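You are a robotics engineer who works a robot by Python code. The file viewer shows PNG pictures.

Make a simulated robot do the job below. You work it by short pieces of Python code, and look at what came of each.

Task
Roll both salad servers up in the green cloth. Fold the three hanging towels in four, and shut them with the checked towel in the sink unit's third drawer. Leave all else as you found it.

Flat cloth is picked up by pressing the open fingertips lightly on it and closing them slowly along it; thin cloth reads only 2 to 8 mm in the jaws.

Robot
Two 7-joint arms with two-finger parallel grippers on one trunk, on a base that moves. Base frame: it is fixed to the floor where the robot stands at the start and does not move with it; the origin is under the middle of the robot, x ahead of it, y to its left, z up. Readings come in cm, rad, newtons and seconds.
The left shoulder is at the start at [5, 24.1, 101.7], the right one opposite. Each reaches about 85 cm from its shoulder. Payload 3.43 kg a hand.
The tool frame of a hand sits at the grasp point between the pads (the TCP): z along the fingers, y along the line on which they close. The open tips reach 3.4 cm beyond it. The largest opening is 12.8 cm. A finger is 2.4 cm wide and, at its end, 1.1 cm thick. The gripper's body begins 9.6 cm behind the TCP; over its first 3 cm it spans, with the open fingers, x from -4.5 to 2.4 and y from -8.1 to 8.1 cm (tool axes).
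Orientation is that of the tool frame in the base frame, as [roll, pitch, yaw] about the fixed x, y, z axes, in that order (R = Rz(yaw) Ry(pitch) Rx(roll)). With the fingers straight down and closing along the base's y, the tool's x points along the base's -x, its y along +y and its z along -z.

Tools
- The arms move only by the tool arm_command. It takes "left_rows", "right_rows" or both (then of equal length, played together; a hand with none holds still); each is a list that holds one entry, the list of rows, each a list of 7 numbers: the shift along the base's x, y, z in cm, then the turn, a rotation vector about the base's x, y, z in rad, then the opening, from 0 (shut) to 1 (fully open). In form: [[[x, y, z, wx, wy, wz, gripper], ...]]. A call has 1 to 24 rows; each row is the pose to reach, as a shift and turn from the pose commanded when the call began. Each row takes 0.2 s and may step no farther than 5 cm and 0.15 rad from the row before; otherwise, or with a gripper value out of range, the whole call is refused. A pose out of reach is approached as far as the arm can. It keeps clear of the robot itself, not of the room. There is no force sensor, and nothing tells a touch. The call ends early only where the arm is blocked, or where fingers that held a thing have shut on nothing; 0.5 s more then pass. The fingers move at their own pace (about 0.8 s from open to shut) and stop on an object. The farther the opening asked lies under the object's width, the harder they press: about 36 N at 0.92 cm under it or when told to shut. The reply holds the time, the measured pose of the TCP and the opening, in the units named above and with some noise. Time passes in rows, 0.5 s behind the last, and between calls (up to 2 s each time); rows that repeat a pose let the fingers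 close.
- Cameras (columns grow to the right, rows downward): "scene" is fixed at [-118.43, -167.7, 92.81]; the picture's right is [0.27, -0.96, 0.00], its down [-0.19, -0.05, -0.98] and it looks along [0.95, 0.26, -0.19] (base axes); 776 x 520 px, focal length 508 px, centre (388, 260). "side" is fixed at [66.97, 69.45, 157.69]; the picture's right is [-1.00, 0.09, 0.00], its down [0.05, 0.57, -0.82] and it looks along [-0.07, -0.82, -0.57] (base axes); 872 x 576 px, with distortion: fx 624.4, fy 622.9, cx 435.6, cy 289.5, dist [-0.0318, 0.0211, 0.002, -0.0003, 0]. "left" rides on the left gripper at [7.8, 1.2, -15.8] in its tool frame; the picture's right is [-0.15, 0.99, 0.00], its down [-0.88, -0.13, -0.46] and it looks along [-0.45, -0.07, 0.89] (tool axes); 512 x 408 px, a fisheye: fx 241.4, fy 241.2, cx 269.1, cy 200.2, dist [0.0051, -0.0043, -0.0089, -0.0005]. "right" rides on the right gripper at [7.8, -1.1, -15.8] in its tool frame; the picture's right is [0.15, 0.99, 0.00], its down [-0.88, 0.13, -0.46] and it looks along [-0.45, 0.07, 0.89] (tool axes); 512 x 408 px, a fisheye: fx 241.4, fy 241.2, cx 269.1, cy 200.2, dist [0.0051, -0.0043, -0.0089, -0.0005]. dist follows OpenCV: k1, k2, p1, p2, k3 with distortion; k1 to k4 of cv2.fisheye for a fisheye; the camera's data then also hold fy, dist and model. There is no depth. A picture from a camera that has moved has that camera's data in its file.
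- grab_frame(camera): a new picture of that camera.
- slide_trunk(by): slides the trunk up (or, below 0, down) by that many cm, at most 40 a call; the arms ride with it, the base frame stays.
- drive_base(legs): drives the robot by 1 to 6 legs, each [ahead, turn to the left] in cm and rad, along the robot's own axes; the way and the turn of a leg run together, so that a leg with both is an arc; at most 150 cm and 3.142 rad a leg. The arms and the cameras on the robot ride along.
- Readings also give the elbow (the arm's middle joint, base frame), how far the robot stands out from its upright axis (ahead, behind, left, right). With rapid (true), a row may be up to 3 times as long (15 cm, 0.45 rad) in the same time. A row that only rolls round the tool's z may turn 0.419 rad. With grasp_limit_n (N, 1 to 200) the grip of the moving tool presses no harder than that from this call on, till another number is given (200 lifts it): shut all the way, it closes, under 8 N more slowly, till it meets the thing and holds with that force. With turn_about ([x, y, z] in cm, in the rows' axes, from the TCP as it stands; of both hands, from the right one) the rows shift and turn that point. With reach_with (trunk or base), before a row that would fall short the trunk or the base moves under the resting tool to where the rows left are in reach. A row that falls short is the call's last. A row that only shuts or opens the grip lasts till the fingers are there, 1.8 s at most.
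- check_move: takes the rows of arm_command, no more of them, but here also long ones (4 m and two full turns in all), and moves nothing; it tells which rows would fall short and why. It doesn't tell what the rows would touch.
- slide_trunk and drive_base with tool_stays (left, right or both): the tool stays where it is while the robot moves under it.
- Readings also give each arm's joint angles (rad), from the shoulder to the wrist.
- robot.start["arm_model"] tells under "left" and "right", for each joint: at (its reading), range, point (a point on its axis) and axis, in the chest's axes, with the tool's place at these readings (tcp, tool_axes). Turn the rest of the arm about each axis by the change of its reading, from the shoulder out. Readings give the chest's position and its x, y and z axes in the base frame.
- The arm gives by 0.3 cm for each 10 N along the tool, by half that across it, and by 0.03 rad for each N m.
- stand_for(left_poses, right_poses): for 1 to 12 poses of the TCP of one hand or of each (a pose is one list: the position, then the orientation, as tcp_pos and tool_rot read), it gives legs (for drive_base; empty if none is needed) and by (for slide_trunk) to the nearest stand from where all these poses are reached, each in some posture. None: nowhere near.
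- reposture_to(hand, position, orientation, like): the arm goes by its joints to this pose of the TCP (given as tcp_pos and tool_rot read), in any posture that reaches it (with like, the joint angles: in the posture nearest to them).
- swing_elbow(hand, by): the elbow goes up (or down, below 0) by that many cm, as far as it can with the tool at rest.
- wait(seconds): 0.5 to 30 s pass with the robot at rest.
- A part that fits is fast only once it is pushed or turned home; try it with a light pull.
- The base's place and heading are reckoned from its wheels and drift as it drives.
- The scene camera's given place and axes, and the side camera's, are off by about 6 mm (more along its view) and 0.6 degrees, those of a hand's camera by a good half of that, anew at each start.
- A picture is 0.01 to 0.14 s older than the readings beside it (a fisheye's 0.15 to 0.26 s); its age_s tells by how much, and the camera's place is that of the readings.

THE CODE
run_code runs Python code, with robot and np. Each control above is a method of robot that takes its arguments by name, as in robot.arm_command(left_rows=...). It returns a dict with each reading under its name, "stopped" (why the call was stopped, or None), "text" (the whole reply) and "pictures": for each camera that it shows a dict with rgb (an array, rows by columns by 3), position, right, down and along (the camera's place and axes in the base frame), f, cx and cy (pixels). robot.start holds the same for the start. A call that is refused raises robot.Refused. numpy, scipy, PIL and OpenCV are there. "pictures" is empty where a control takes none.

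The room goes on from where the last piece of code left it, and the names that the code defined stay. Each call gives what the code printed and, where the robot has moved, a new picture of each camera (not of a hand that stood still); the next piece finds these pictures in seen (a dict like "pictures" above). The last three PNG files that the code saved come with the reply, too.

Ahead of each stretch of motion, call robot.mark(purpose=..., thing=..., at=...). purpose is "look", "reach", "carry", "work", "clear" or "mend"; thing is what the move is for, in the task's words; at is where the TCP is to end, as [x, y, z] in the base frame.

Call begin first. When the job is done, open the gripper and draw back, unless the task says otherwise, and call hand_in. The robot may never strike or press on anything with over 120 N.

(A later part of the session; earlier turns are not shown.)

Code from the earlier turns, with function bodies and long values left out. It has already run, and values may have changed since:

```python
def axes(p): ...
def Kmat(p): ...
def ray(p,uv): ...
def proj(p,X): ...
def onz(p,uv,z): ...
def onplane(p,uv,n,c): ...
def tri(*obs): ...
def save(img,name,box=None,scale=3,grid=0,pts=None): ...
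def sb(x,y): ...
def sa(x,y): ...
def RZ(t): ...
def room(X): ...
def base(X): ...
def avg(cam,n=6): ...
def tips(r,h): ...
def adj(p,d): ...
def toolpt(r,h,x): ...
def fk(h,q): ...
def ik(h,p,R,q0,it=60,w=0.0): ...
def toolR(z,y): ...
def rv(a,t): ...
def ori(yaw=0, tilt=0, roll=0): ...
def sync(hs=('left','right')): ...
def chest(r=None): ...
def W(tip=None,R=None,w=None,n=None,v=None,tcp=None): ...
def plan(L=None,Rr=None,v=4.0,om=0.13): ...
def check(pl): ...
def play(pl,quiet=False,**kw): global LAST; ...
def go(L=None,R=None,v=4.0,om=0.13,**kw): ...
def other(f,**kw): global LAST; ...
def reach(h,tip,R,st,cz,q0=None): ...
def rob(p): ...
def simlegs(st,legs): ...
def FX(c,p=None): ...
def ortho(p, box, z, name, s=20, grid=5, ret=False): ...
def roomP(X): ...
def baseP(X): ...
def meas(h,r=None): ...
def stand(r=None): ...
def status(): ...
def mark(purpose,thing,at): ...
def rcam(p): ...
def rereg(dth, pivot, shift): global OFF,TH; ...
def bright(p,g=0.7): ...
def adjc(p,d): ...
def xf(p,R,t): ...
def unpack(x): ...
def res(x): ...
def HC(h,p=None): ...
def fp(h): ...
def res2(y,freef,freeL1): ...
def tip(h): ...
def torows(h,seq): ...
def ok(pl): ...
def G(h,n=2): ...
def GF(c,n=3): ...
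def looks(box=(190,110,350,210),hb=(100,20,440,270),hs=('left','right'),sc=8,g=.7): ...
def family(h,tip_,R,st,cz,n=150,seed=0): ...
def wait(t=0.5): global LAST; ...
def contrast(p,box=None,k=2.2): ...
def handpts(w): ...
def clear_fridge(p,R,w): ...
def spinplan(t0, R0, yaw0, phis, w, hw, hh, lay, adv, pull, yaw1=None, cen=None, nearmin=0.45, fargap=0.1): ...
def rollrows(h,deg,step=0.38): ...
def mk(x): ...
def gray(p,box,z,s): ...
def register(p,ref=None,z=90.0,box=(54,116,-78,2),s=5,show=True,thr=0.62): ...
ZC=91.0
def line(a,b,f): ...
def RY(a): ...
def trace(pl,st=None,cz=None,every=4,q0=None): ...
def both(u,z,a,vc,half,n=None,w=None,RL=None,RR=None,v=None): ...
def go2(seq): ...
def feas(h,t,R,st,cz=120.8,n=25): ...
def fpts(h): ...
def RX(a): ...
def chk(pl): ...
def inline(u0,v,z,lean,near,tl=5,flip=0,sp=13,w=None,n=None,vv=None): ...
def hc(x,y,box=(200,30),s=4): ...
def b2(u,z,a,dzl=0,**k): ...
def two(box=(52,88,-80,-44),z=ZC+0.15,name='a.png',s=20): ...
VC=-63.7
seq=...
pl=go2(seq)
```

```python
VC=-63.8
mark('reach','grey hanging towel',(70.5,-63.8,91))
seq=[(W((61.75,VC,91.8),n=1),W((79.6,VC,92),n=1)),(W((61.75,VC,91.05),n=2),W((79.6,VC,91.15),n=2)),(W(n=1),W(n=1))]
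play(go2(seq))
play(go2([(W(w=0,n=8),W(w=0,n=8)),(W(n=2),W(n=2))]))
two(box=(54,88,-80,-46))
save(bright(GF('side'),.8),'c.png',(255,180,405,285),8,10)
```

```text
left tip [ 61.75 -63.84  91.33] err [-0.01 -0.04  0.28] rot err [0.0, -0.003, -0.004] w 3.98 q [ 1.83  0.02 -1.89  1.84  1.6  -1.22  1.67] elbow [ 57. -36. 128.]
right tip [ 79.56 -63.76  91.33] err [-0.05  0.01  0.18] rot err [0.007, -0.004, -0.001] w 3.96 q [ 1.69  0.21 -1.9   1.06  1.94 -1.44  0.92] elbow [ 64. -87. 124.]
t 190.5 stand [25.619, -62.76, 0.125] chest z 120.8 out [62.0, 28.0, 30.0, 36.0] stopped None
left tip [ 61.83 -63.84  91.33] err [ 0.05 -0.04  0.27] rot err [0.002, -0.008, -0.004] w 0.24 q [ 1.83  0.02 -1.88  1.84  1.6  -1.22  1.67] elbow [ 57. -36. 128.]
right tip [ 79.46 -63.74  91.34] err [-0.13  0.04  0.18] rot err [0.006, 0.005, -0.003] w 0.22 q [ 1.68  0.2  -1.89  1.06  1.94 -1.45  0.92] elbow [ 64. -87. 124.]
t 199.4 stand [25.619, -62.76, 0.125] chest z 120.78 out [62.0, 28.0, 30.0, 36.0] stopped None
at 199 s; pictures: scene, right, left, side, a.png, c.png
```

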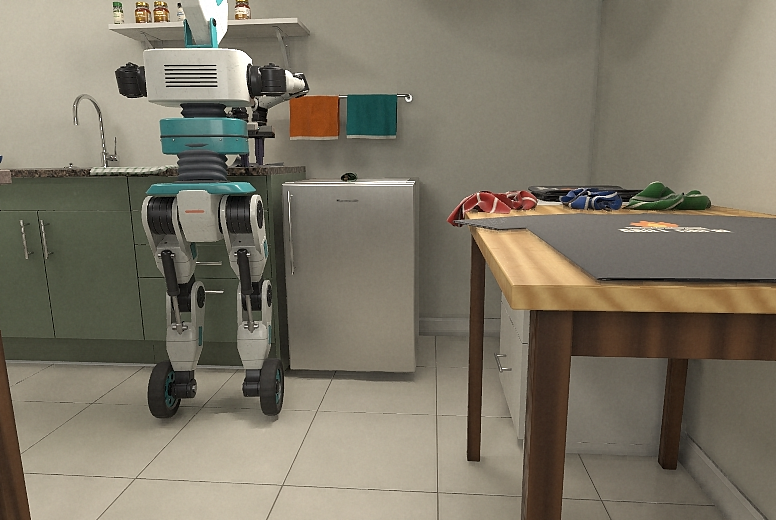

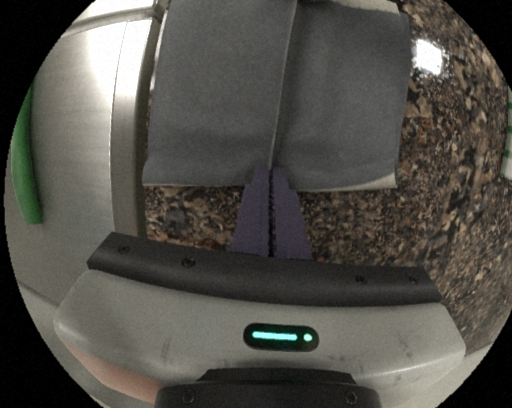

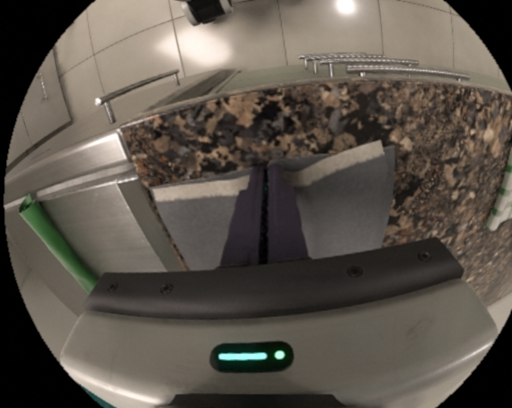

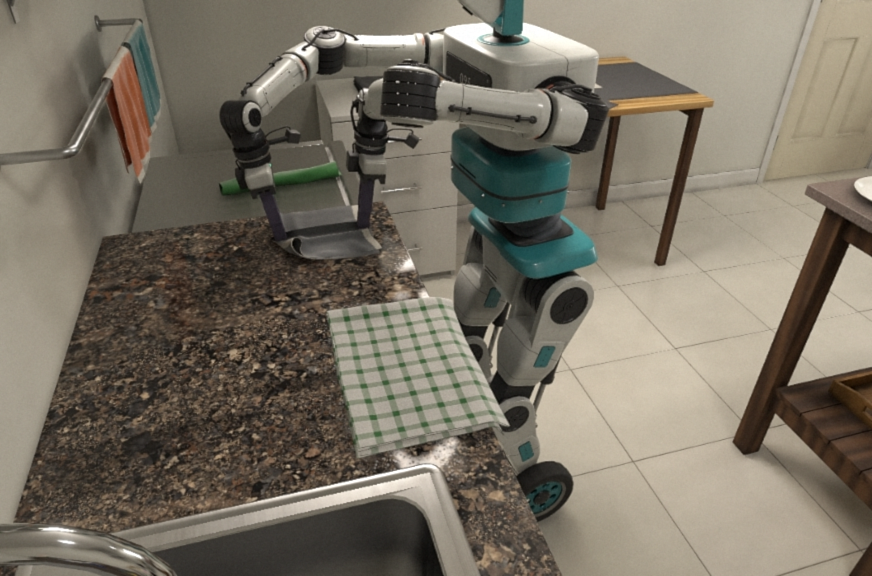

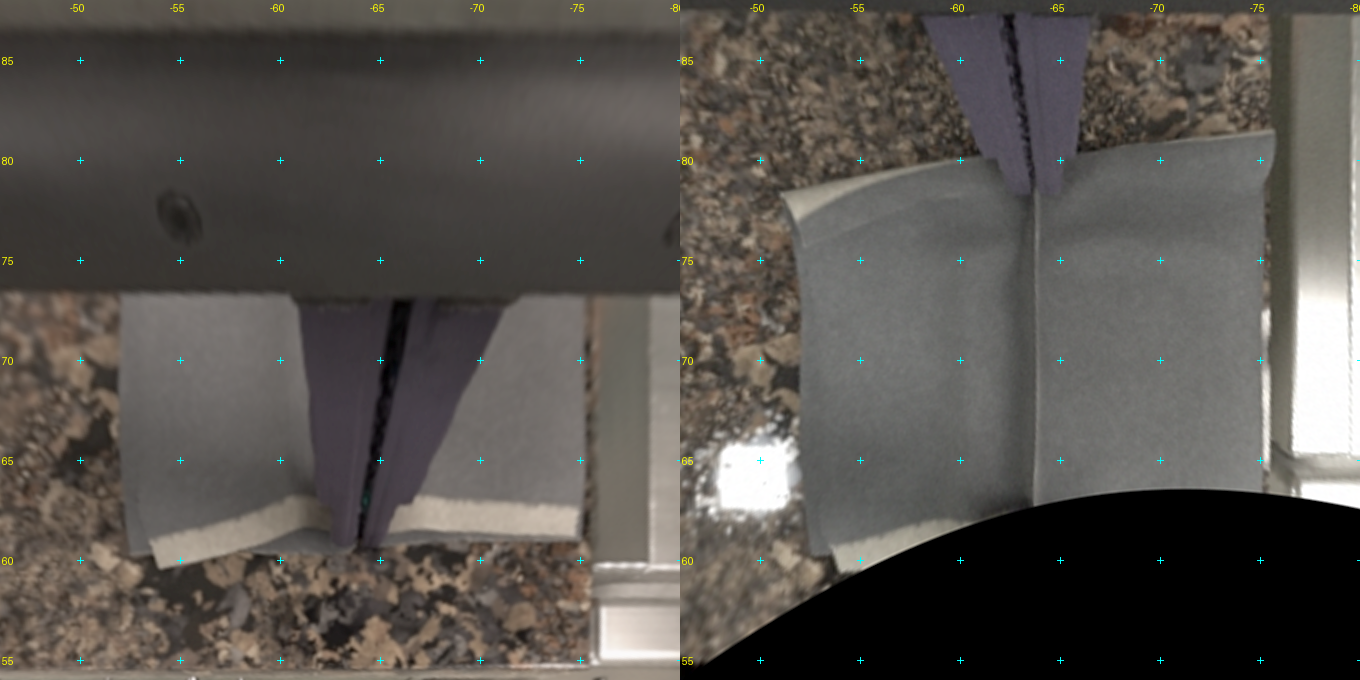

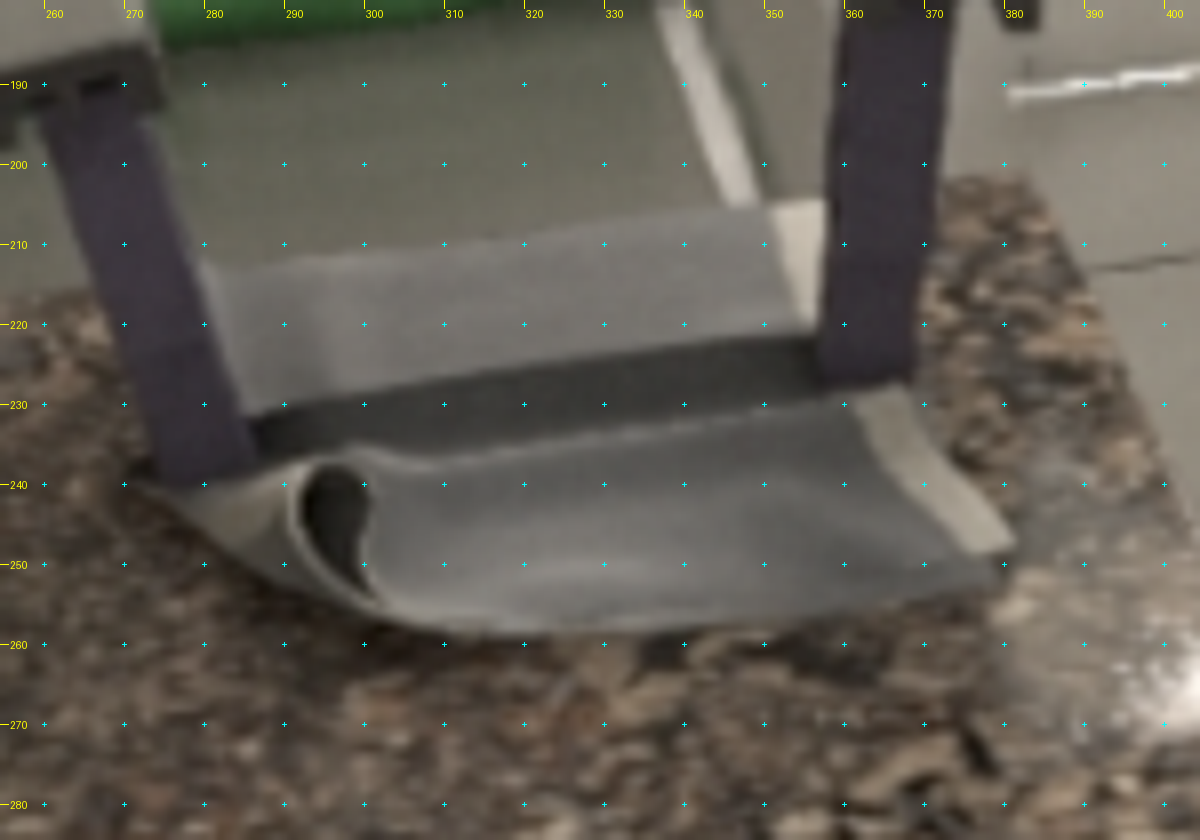

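```python
mark('work','grey hanging towel',(68,-56,106))
def il(un,v,z,lean=0,sp=18.1,tl=8,w=None,n=None,vv=None,dv=0):
    return W((un,v+dv/2,z),RX(lean)@ori(0,tl),w=w,n=n,v=vv),W((un+sp,v-dv/2,z),RX(lean)@ori(0,-tl),w=w,n=n,v=vv)
seq=[il(61.7,VC,95,sp=17.9,n=2),il(61.6,VC,104,n=4),il(59,-57,106,n=3),(W(n=1),W(n=1))]
pl=go2(seq); ok(pl); play(pl)
save(bright(GF('side'),.8),'c.png',(255,130,425,285),7,10)
```

```text
10 rows: every row is in reach
left tip [ 59.06 -57.04 106.  ] err [ 0.05 -0.04  0.  ] rot err [0.002, -0.003, -0.004] w 0.24 q [ 2.08  0.32 -1.63  2.03  1.9  -1.46  1.56] elbow [ 53. -27. 135.]
right tip [ 77.04 -57.03 105.99] err [-0.04 -0.06 -0.02] rot err [0.007, 0.005, -0.003] w 0.22 q [ 1.89  0.02 -1.76  0.89  2.05 -1.71  0.99] elbow [ 63. -81. 130.]
t 201.8 stand [25.617, -62.769, 0.125] chest z 120.81 out [61.0, 28.0, 37.0, 30.0] stopped None
at 203 s; pictures: scene, right, left, side, c.png
```

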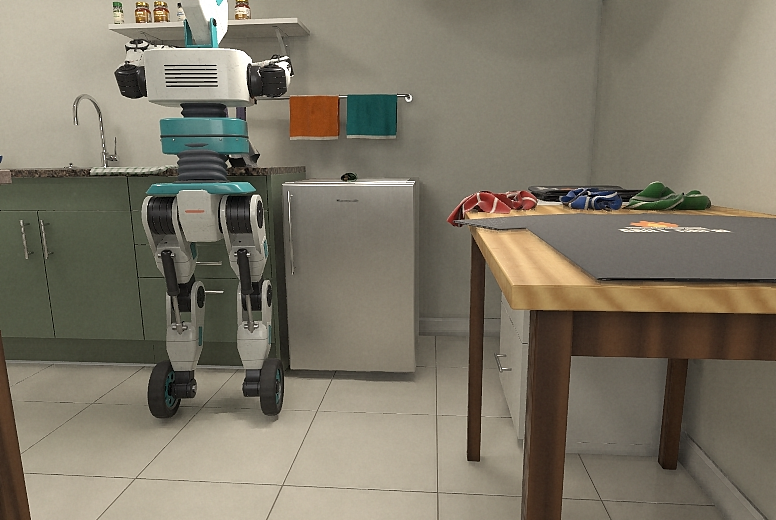

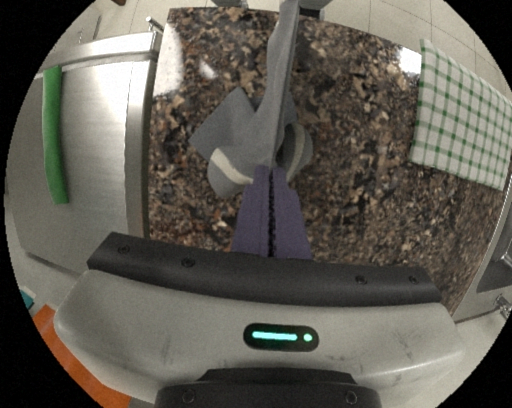

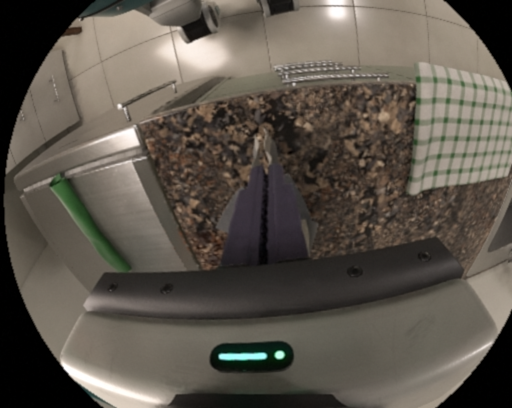

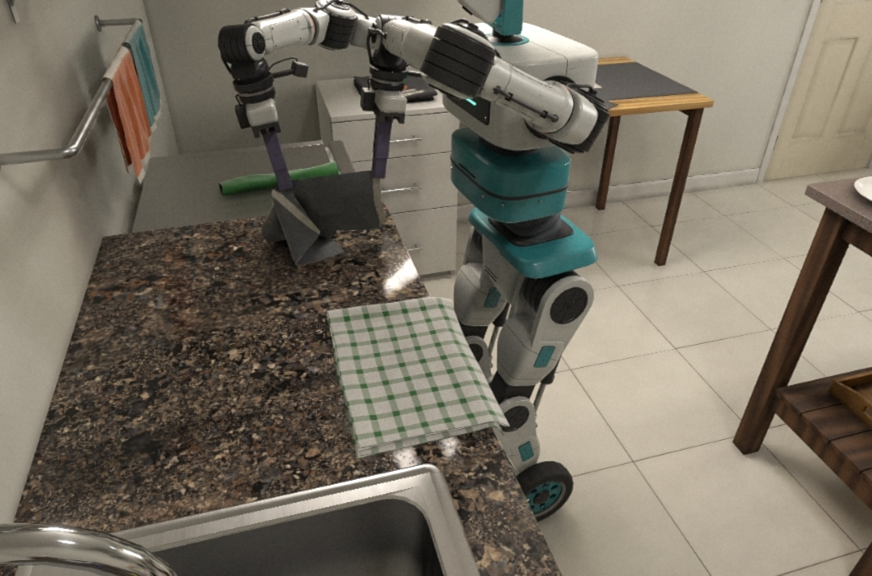

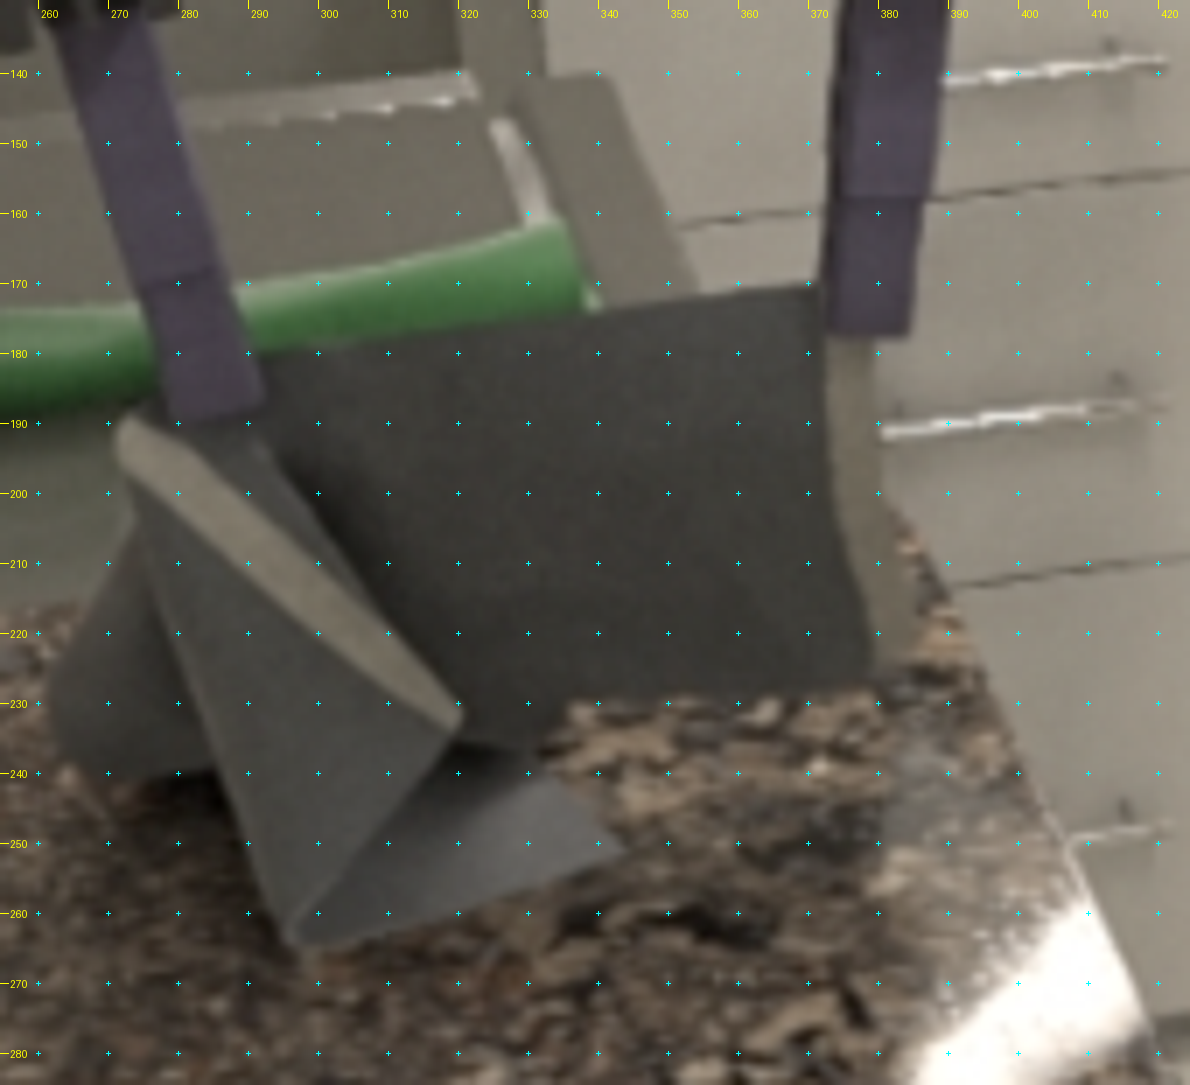

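```python
mark('mend','grey hanging towel',(83,-59,115))
seq=[(W((64,-58,112),ori(0,16),n=3),W((81.5,-58,115),ori(0,4),n=3)),(W((74.5,-59,112),ori(0,32),n=5),W((91,-59,118),ori(0,24),n=5)),(W(n=1),W(n=1))]
pl=go2(seq); ok(pl); play(pl)
```

```text
9 rows: every row is in reach
left tip [ 74.52 -58.95 111.99] err [ 0.01  0.06 -0.01] rot err [-0.003, -0.003, -0.004] w 0.24 q [ 2.13  0.23 -1.7   1.79  1.55 -1.38  1.46] elbow [ 53. -30. 137.]
right tip [ 91.01 -58.96 118.01] err [0.02 0.03 0.01] rot err [0.001, 0.002, 0.001] w 0.22 q [ 2.09 -0.01 -1.85  0.76  1.81 -1.49  0.86] elbow [ 60. -80. 136.]
t 206.0 stand [25.619, -62.76, 0.125] chest z 120.83 out [67.0, 28.0, 34.0, 30.0] stopped None
at 206 s; pictures: scene, right, left, side
```

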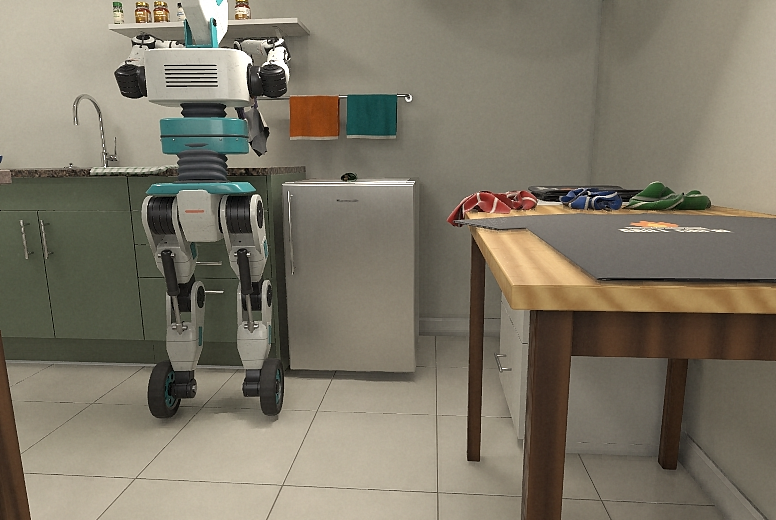

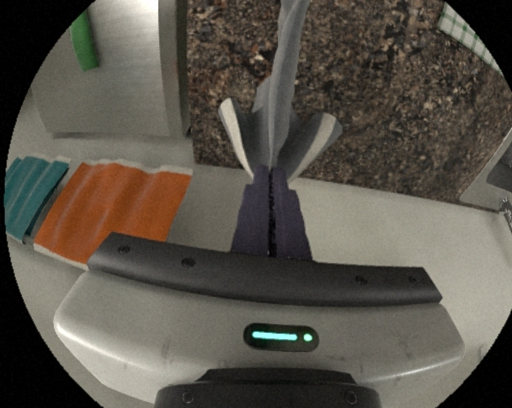

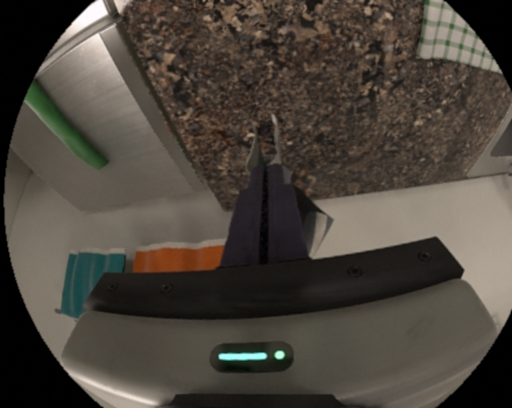

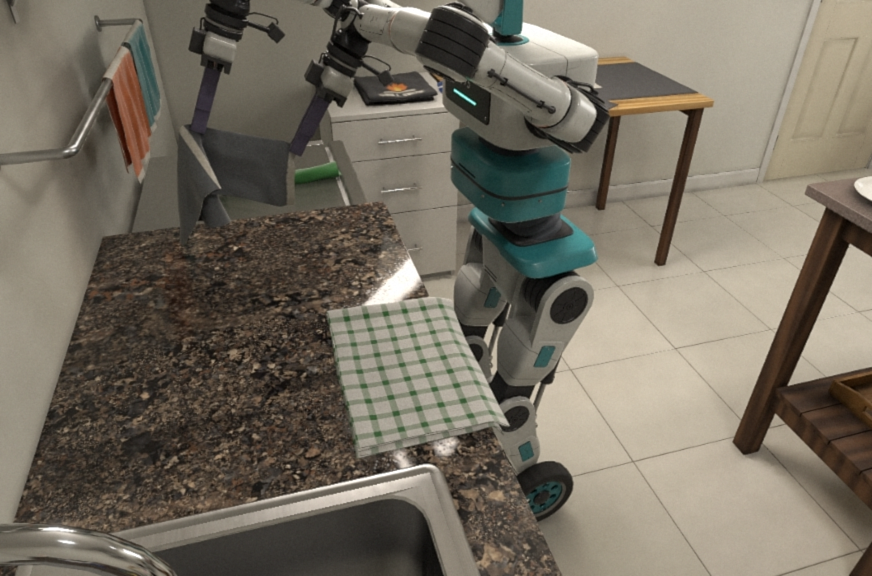

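```python
sd=GF('side',3); sc_=GF('scene',3); r=G('right',3)
save(bright(sd,.7),'a.png',(150,100,330,270),6,10)
save(bright(sc_,.7),'b.png',(230,90,300,180),10,10)
save(bright(r,.7),'c.png',(190,40,370,200),6,10)
```

```text
at 209 s; pictures: a.png, b.png, c.png
```

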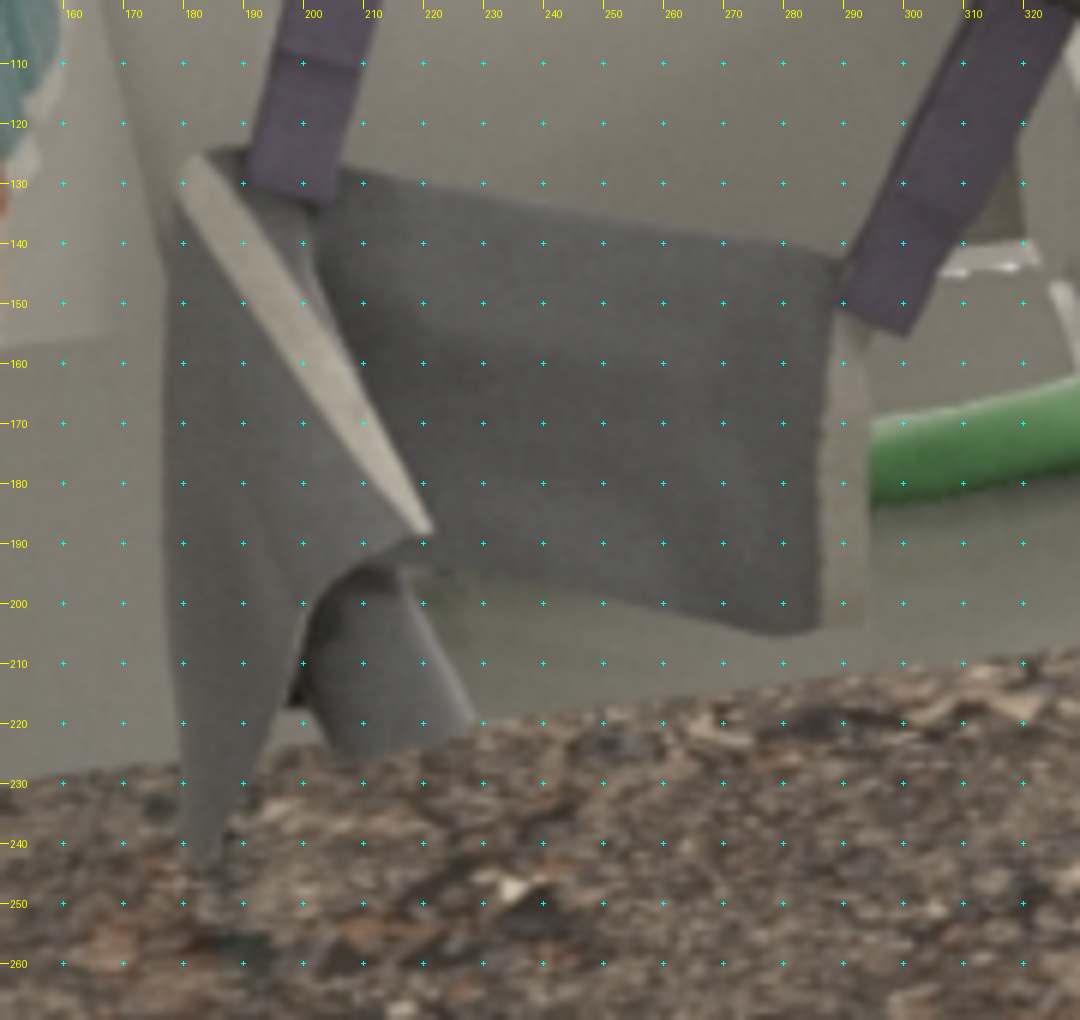

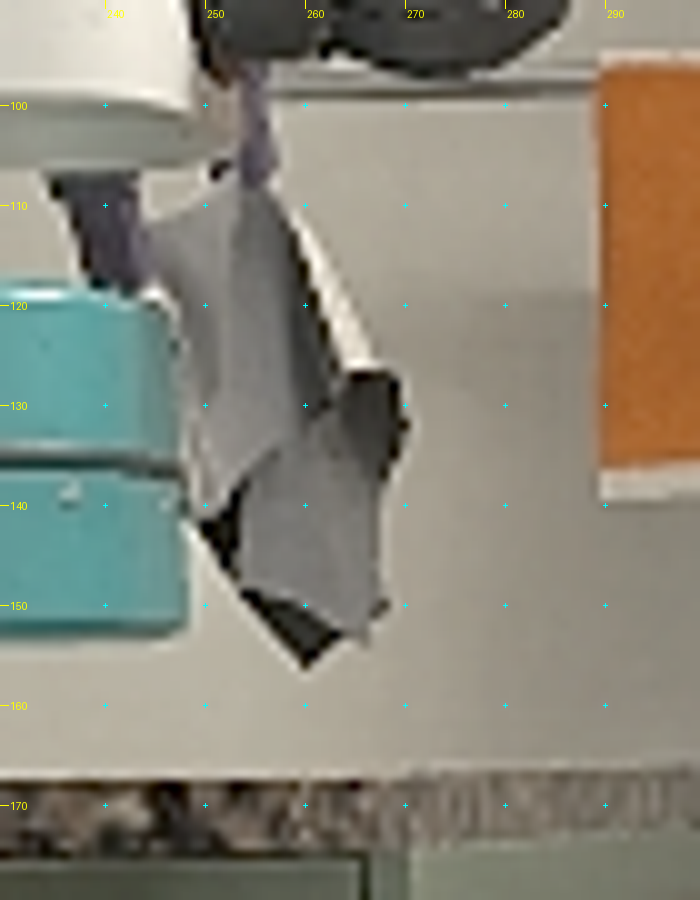

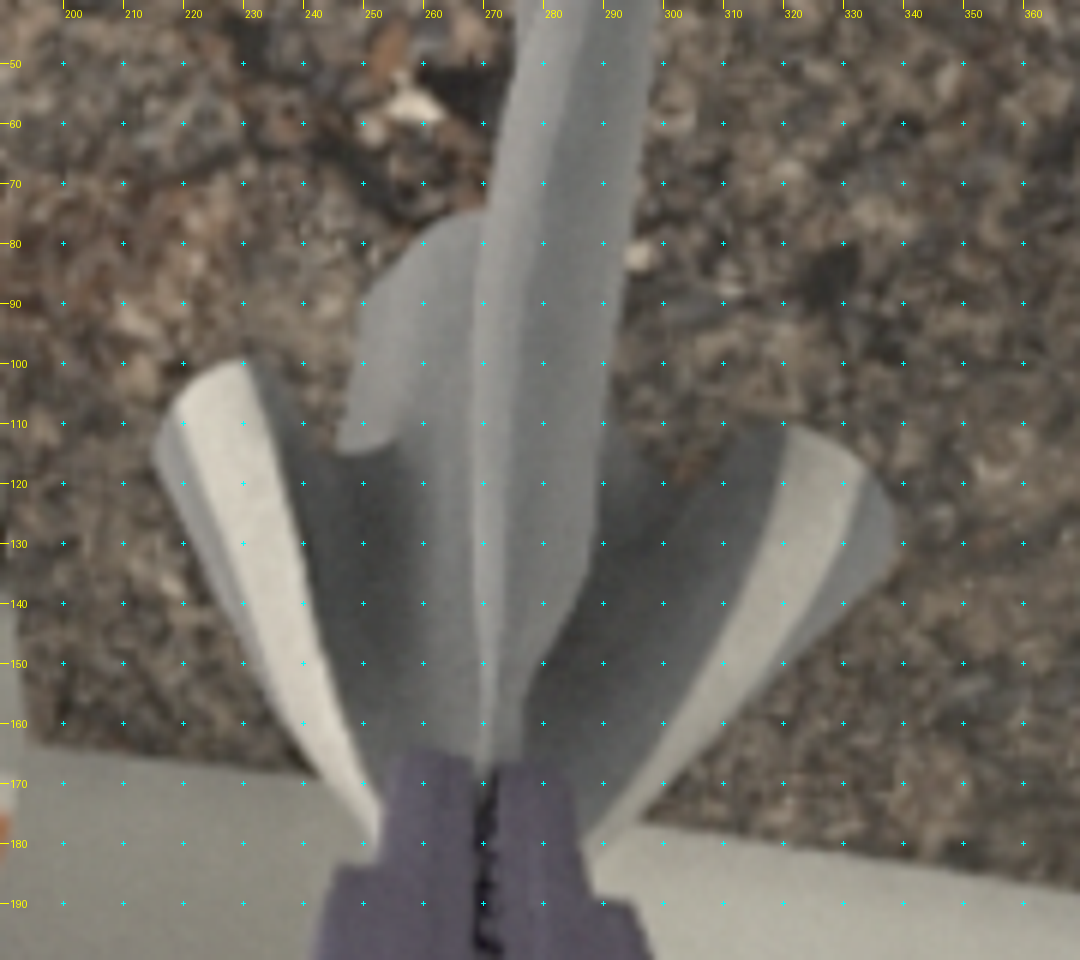

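```python
mark('mend','grey hanging towel',(64,-59,98))
seq=[(W((73,-59,109),ori(0,30),n=2),W((89.5,-59,114),ori(0,22),n=2)),(W((63,-59,104),ori(0,16),n=5),W((80,-59,103),ori(0,8),n=5)),(W((55,-59,102),ori(0,4),n=4),W((70.5,-59,94.5),ori(0,-4),n=4)),(W(n=1),W(n=1))]
pl=go2(seq); ok(pl); play(pl)
ortho(GF('side'),(52,100,-80,-38),ZC+0.3,'b.png',s=18)
save(bright(GF('side'),.7),'a.png',(170,150,420,290),6,10)
```

```text
12 rows: every row is in reach
left tip [ 55.   -59.   102.01] err [0.01 0.01 0.01] rot err [-0.002, 0.002, -0.006] w 0.24 q [ 2.    0.24 -1.65  2.09  1.89 -1.4   1.68] elbow [ 54. -29. 134.]
right tip [ 70.44 -59.05  94.44] err [-0.04 -0.08 -0.06] rot err [0.007, 0.005, -0.0] w 0.22 q [ 1.84  0.22 -1.91  1.5   1.94 -1.33  1.31] elbow [ 64. -87. 128.]
t 211.4 stand [25.619, -62.76, 0.125] chest z 120.77 out [52.0, 28.0, 35.0, 36.0] stopped None
at 212 s; pictures: scene, right, left, side, b.png, a.png
```

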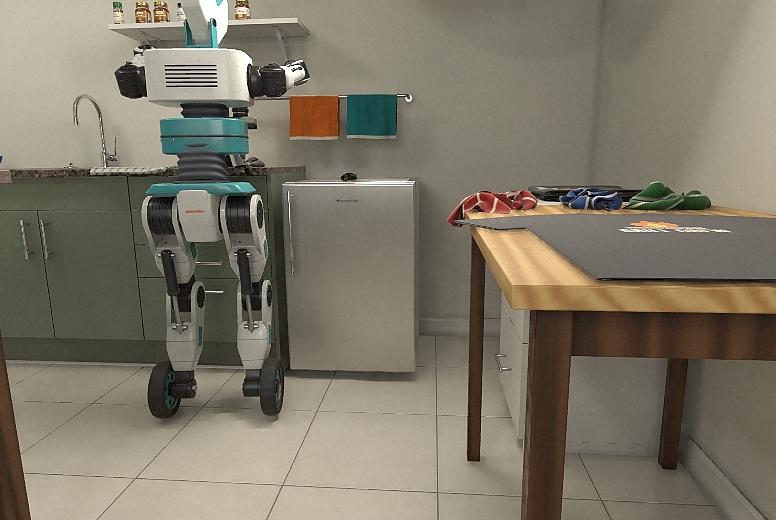

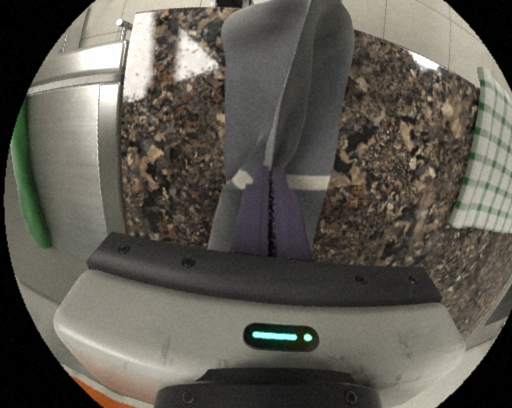

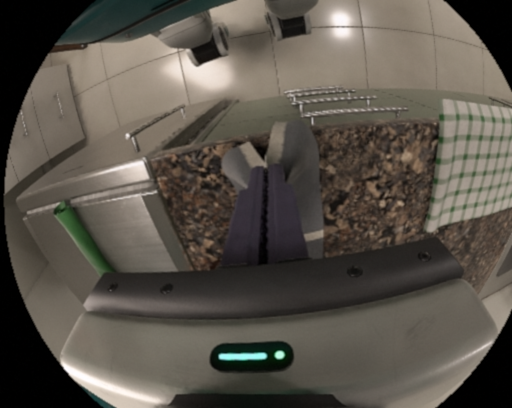

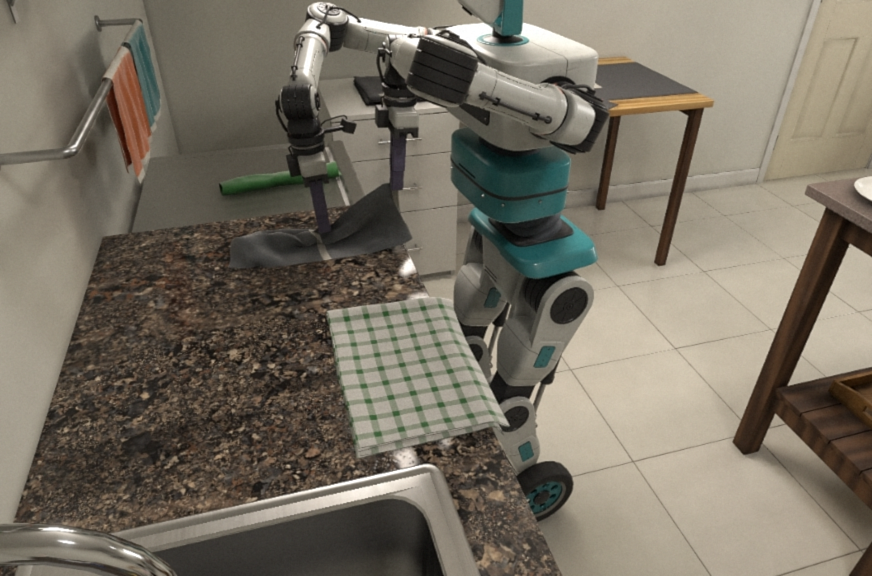

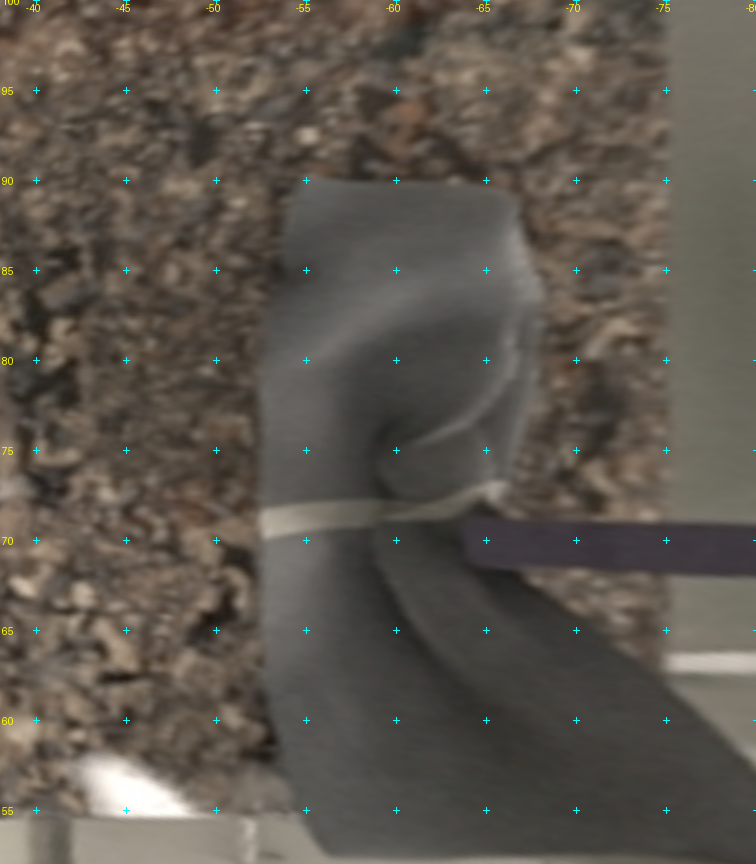

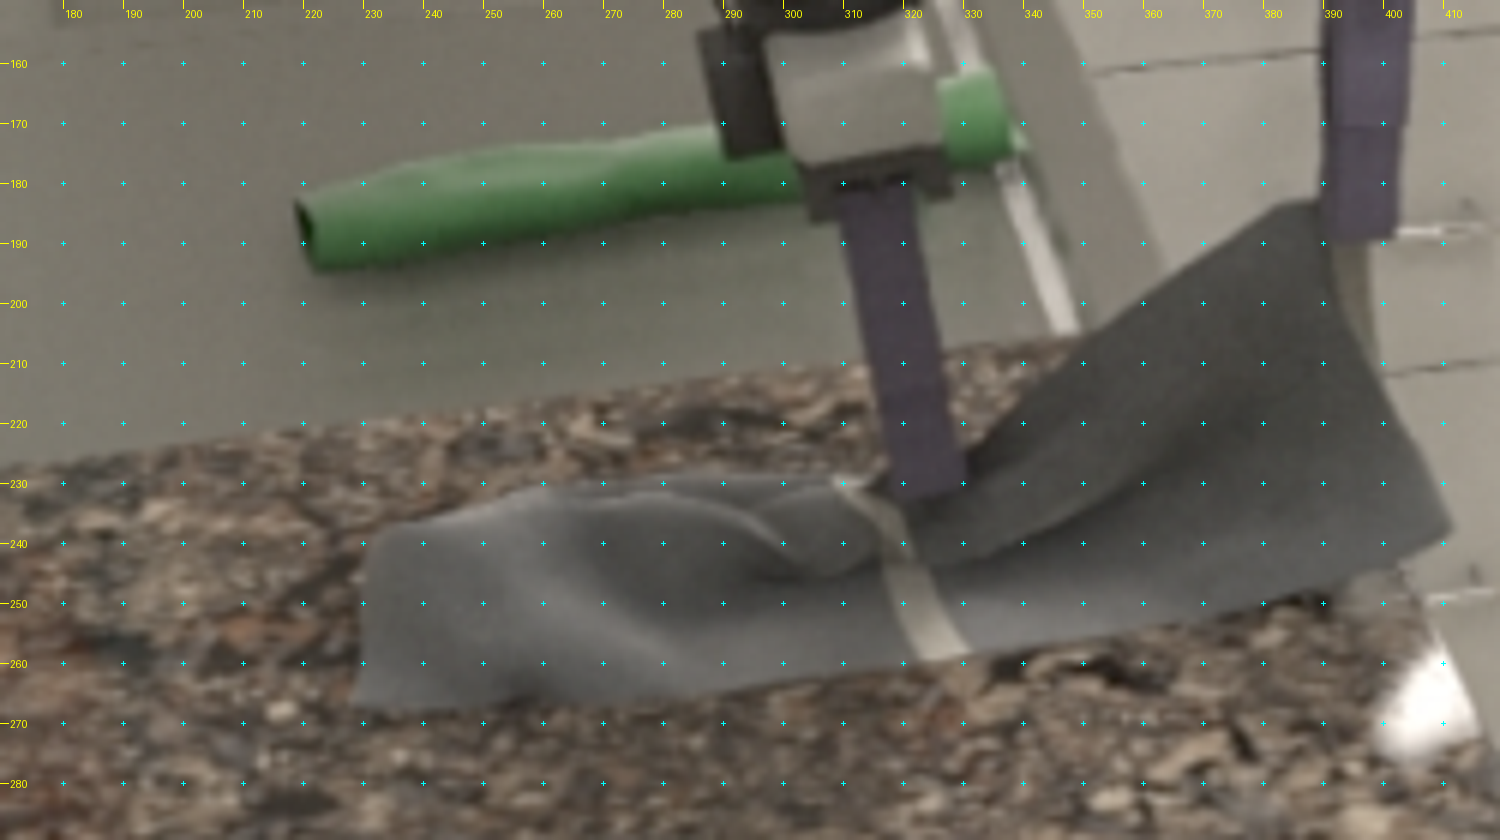

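```python
mark('mend','grey hanging towel',(89,-62,97))
seq=[(None,W(w=3.5,n=3)),(None,W((74,-59.5,99),n=2,w=4)),(W((56.5,-59,102),ori(0,4),n=5),W((90,-62,97),ori(0,0),n=5,w=4)),(W(n=1),W(n=1))]
pl=go2(seq); ok(pl); play(pl)
r=G('right',3)
ortho(r,(66,98,-75,-45),ZC+0.3,'b.png',s=26)
save(bright(GF('side'),.7),'a.png',(170,150,420,290),6,10)
```

```text
11 rows: right hand would fall short: row 10, 11 (row 10: the arm is stretched; short by 0.6 cm and 0.0 rad; no clear posture reaches the last pose from here; it does with the base 10.0 cm ahead and 0.0 to the left; it does with the tool turned by [0.209, -0.14, 0.0] rad about the base axes; with reach_with the robot looks for a place from which the rows are in reach)
Traceback (most recent call last):
  File "code93", line 3, in <module>
    pl=go2(seq); ok(pl); play(pl)
                 ~~^^^^
  File "code24", line 12, in ok
    if 'every row is in reach' not in t or 'short' in t: raise RuntimeError('not in reach')
                                                         ^^^^^^^^^^^^^^^^^^^^^^^^^^^^^^^^^^
RuntimeError: not in reach
at 212 s; pictures: scene, side
```

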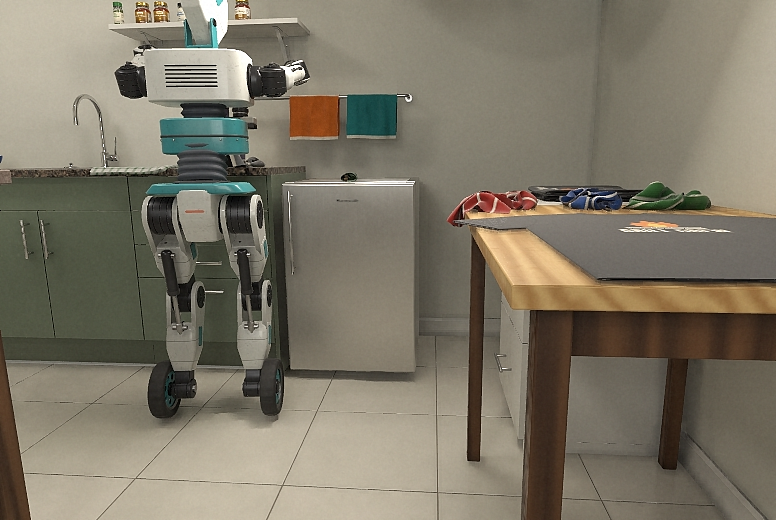

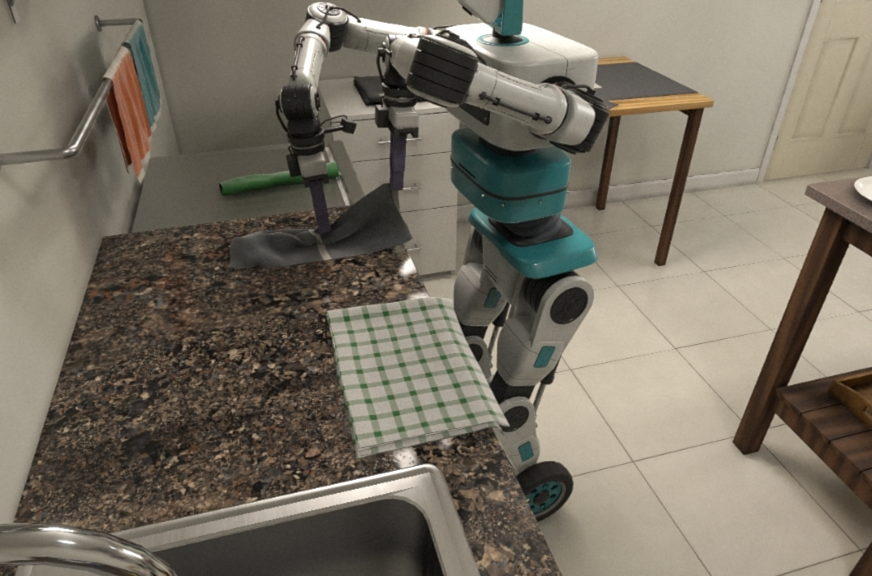

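```python
seq=[(None,W(w=3.5,n=3)),(None,W((74,-59.5,99),n=2,w=4)),(W((56.5,-59,102),ori(0,4),n=5),W((89.5,-63,97),ori(0,10),n=5,w=4)),(W(n=1),W(n=1))]
pl=go2(seq); ok(pl); play(pl)
r=G('right',3)
ortho(r,(66,98,-75,-45),ZC+0.3,'b.png',s=26)
save(bright(GF('side'),.7),'a.png',(170,150,420,290),6,10)
```

```text
11 rows: every row is in reach
left tip [ 56.46 -58.98 102.03] err [-0.04  0.02  0.03] rot err [-0.002, -0.0, -0.006] w 0.24 q [ 1.99  0.24 -1.66  2.05  1.88 -1.4   1.63] elbow [ 54. -29. 133.]
right tip [ 89.45 -63.01  96.92] err [-0.04 -0.01 -0.08] rot err [-0.002, 0.002, 0.001] w 4.01 q [ 1.78  0.13 -1.94  0.92  1.81 -1.33  0.88] elbow [ 64. -84. 127.]
t 220.1 stand [25.619, -62.76, 0.125] chest z 120.84 out [66.0, 28.0, 35.0, 34.0] stopped None
at 220 s; pictures: scene, right, left, side, b.png, a.png
```

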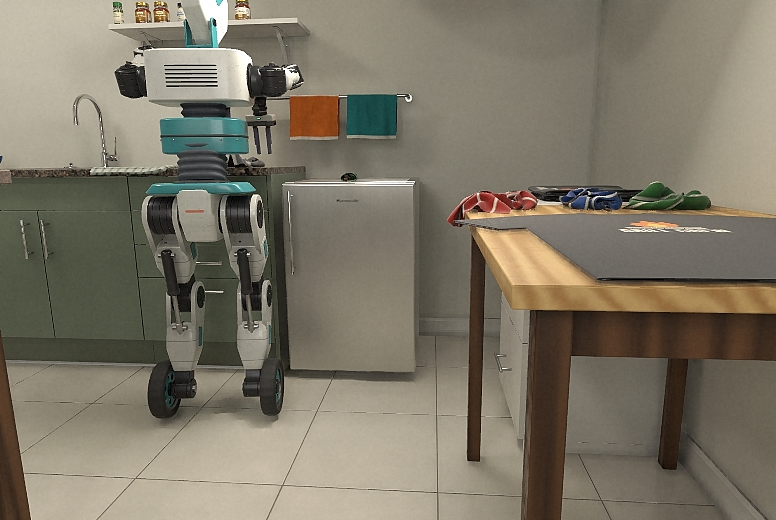

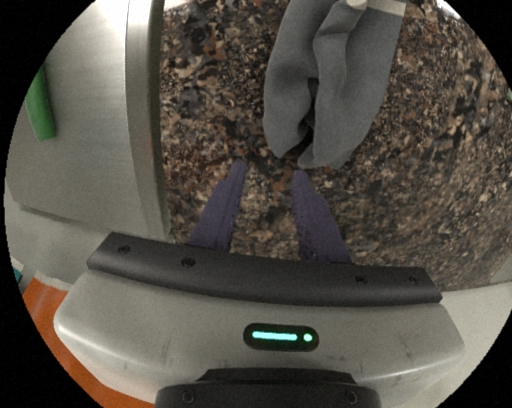

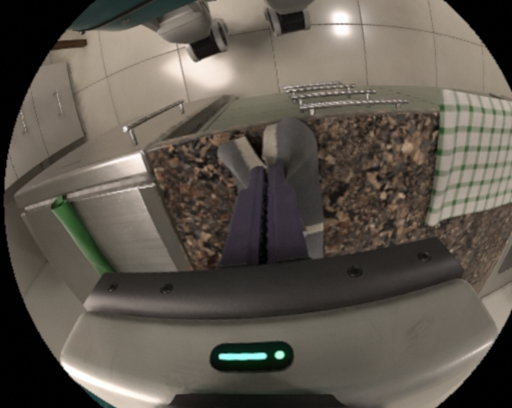

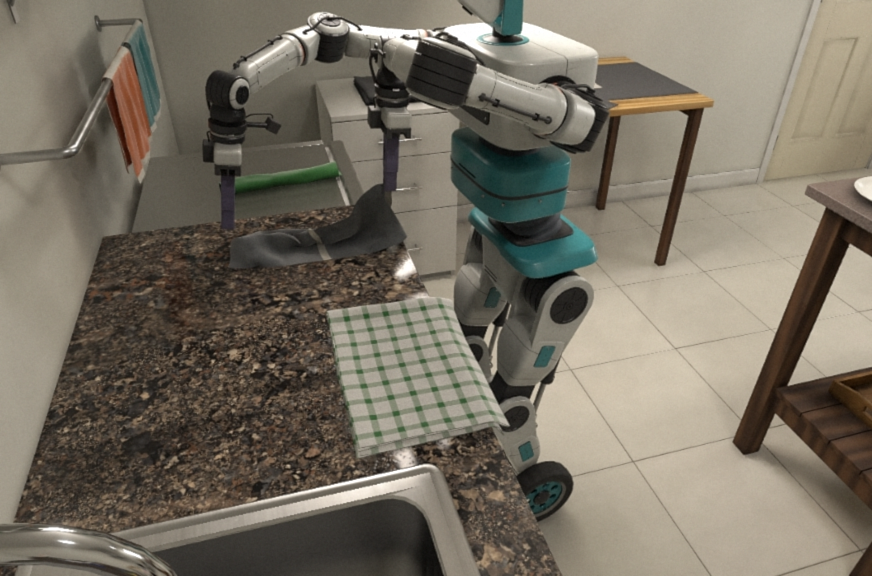

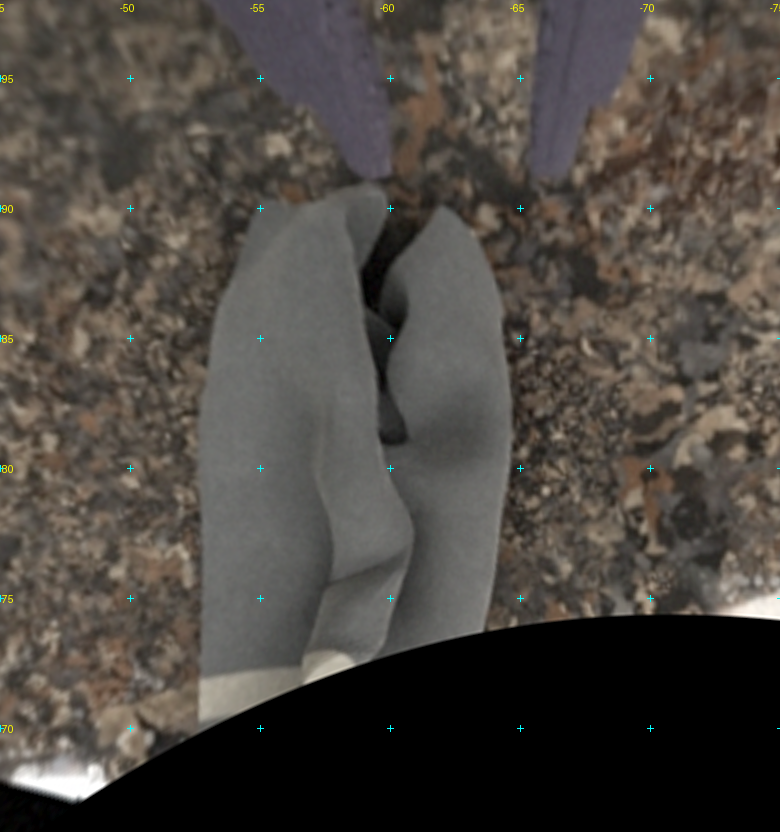

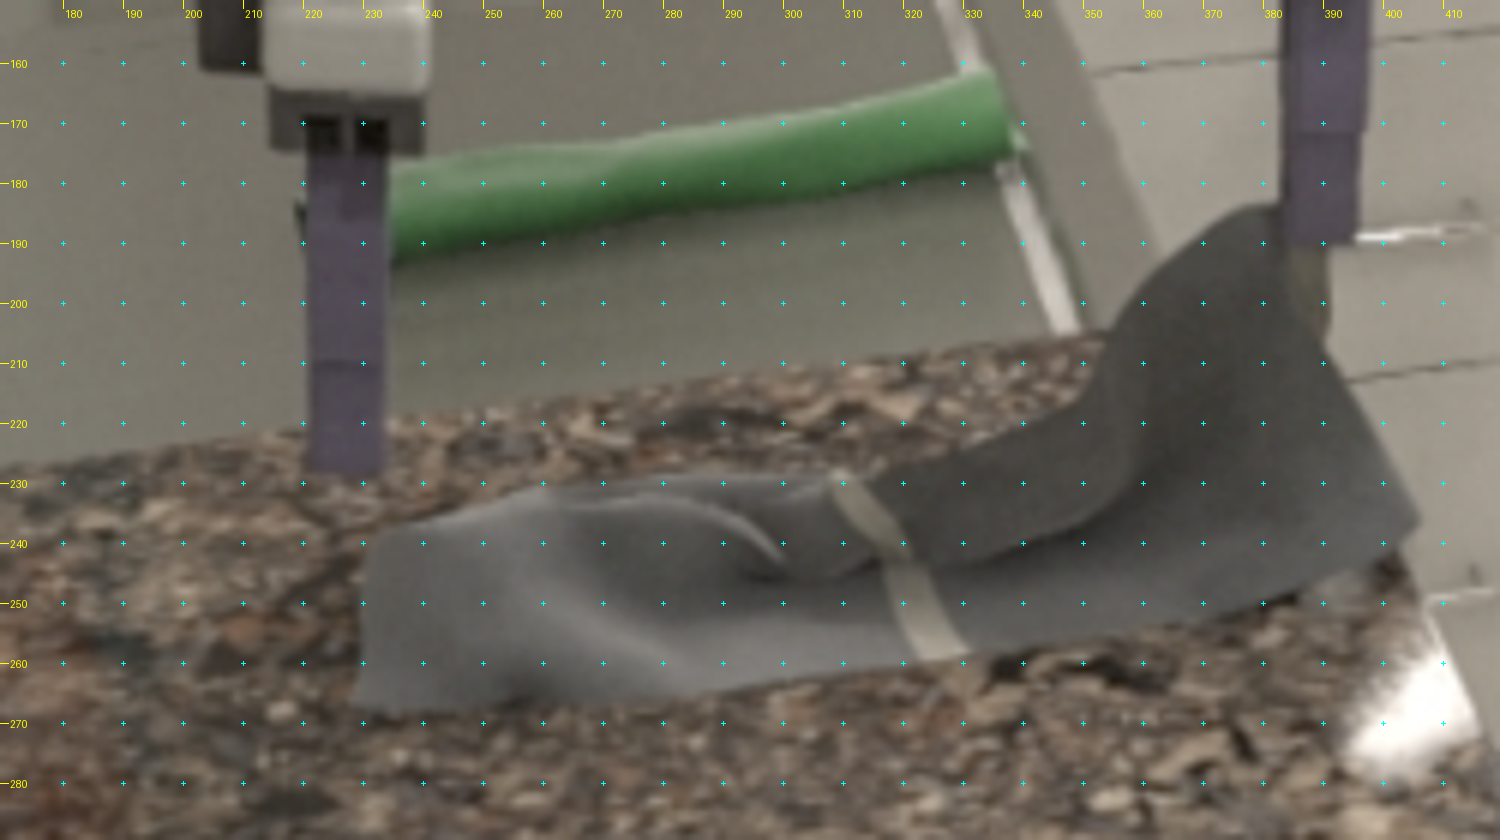

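```python
l=G('left',4); sd=GF('side',4); r=G('right',4)
save(bright(l,.6),'a.png',(200,100,350,270),6,10)
save(bright(sd,.6),'b.png',(330,170,430,270),9,10)
save(bright(r,.6),'c.png',(250,60,410,190),7,10)
```

```text
at 220 s; pictures: a.png, b.png, c.png
```

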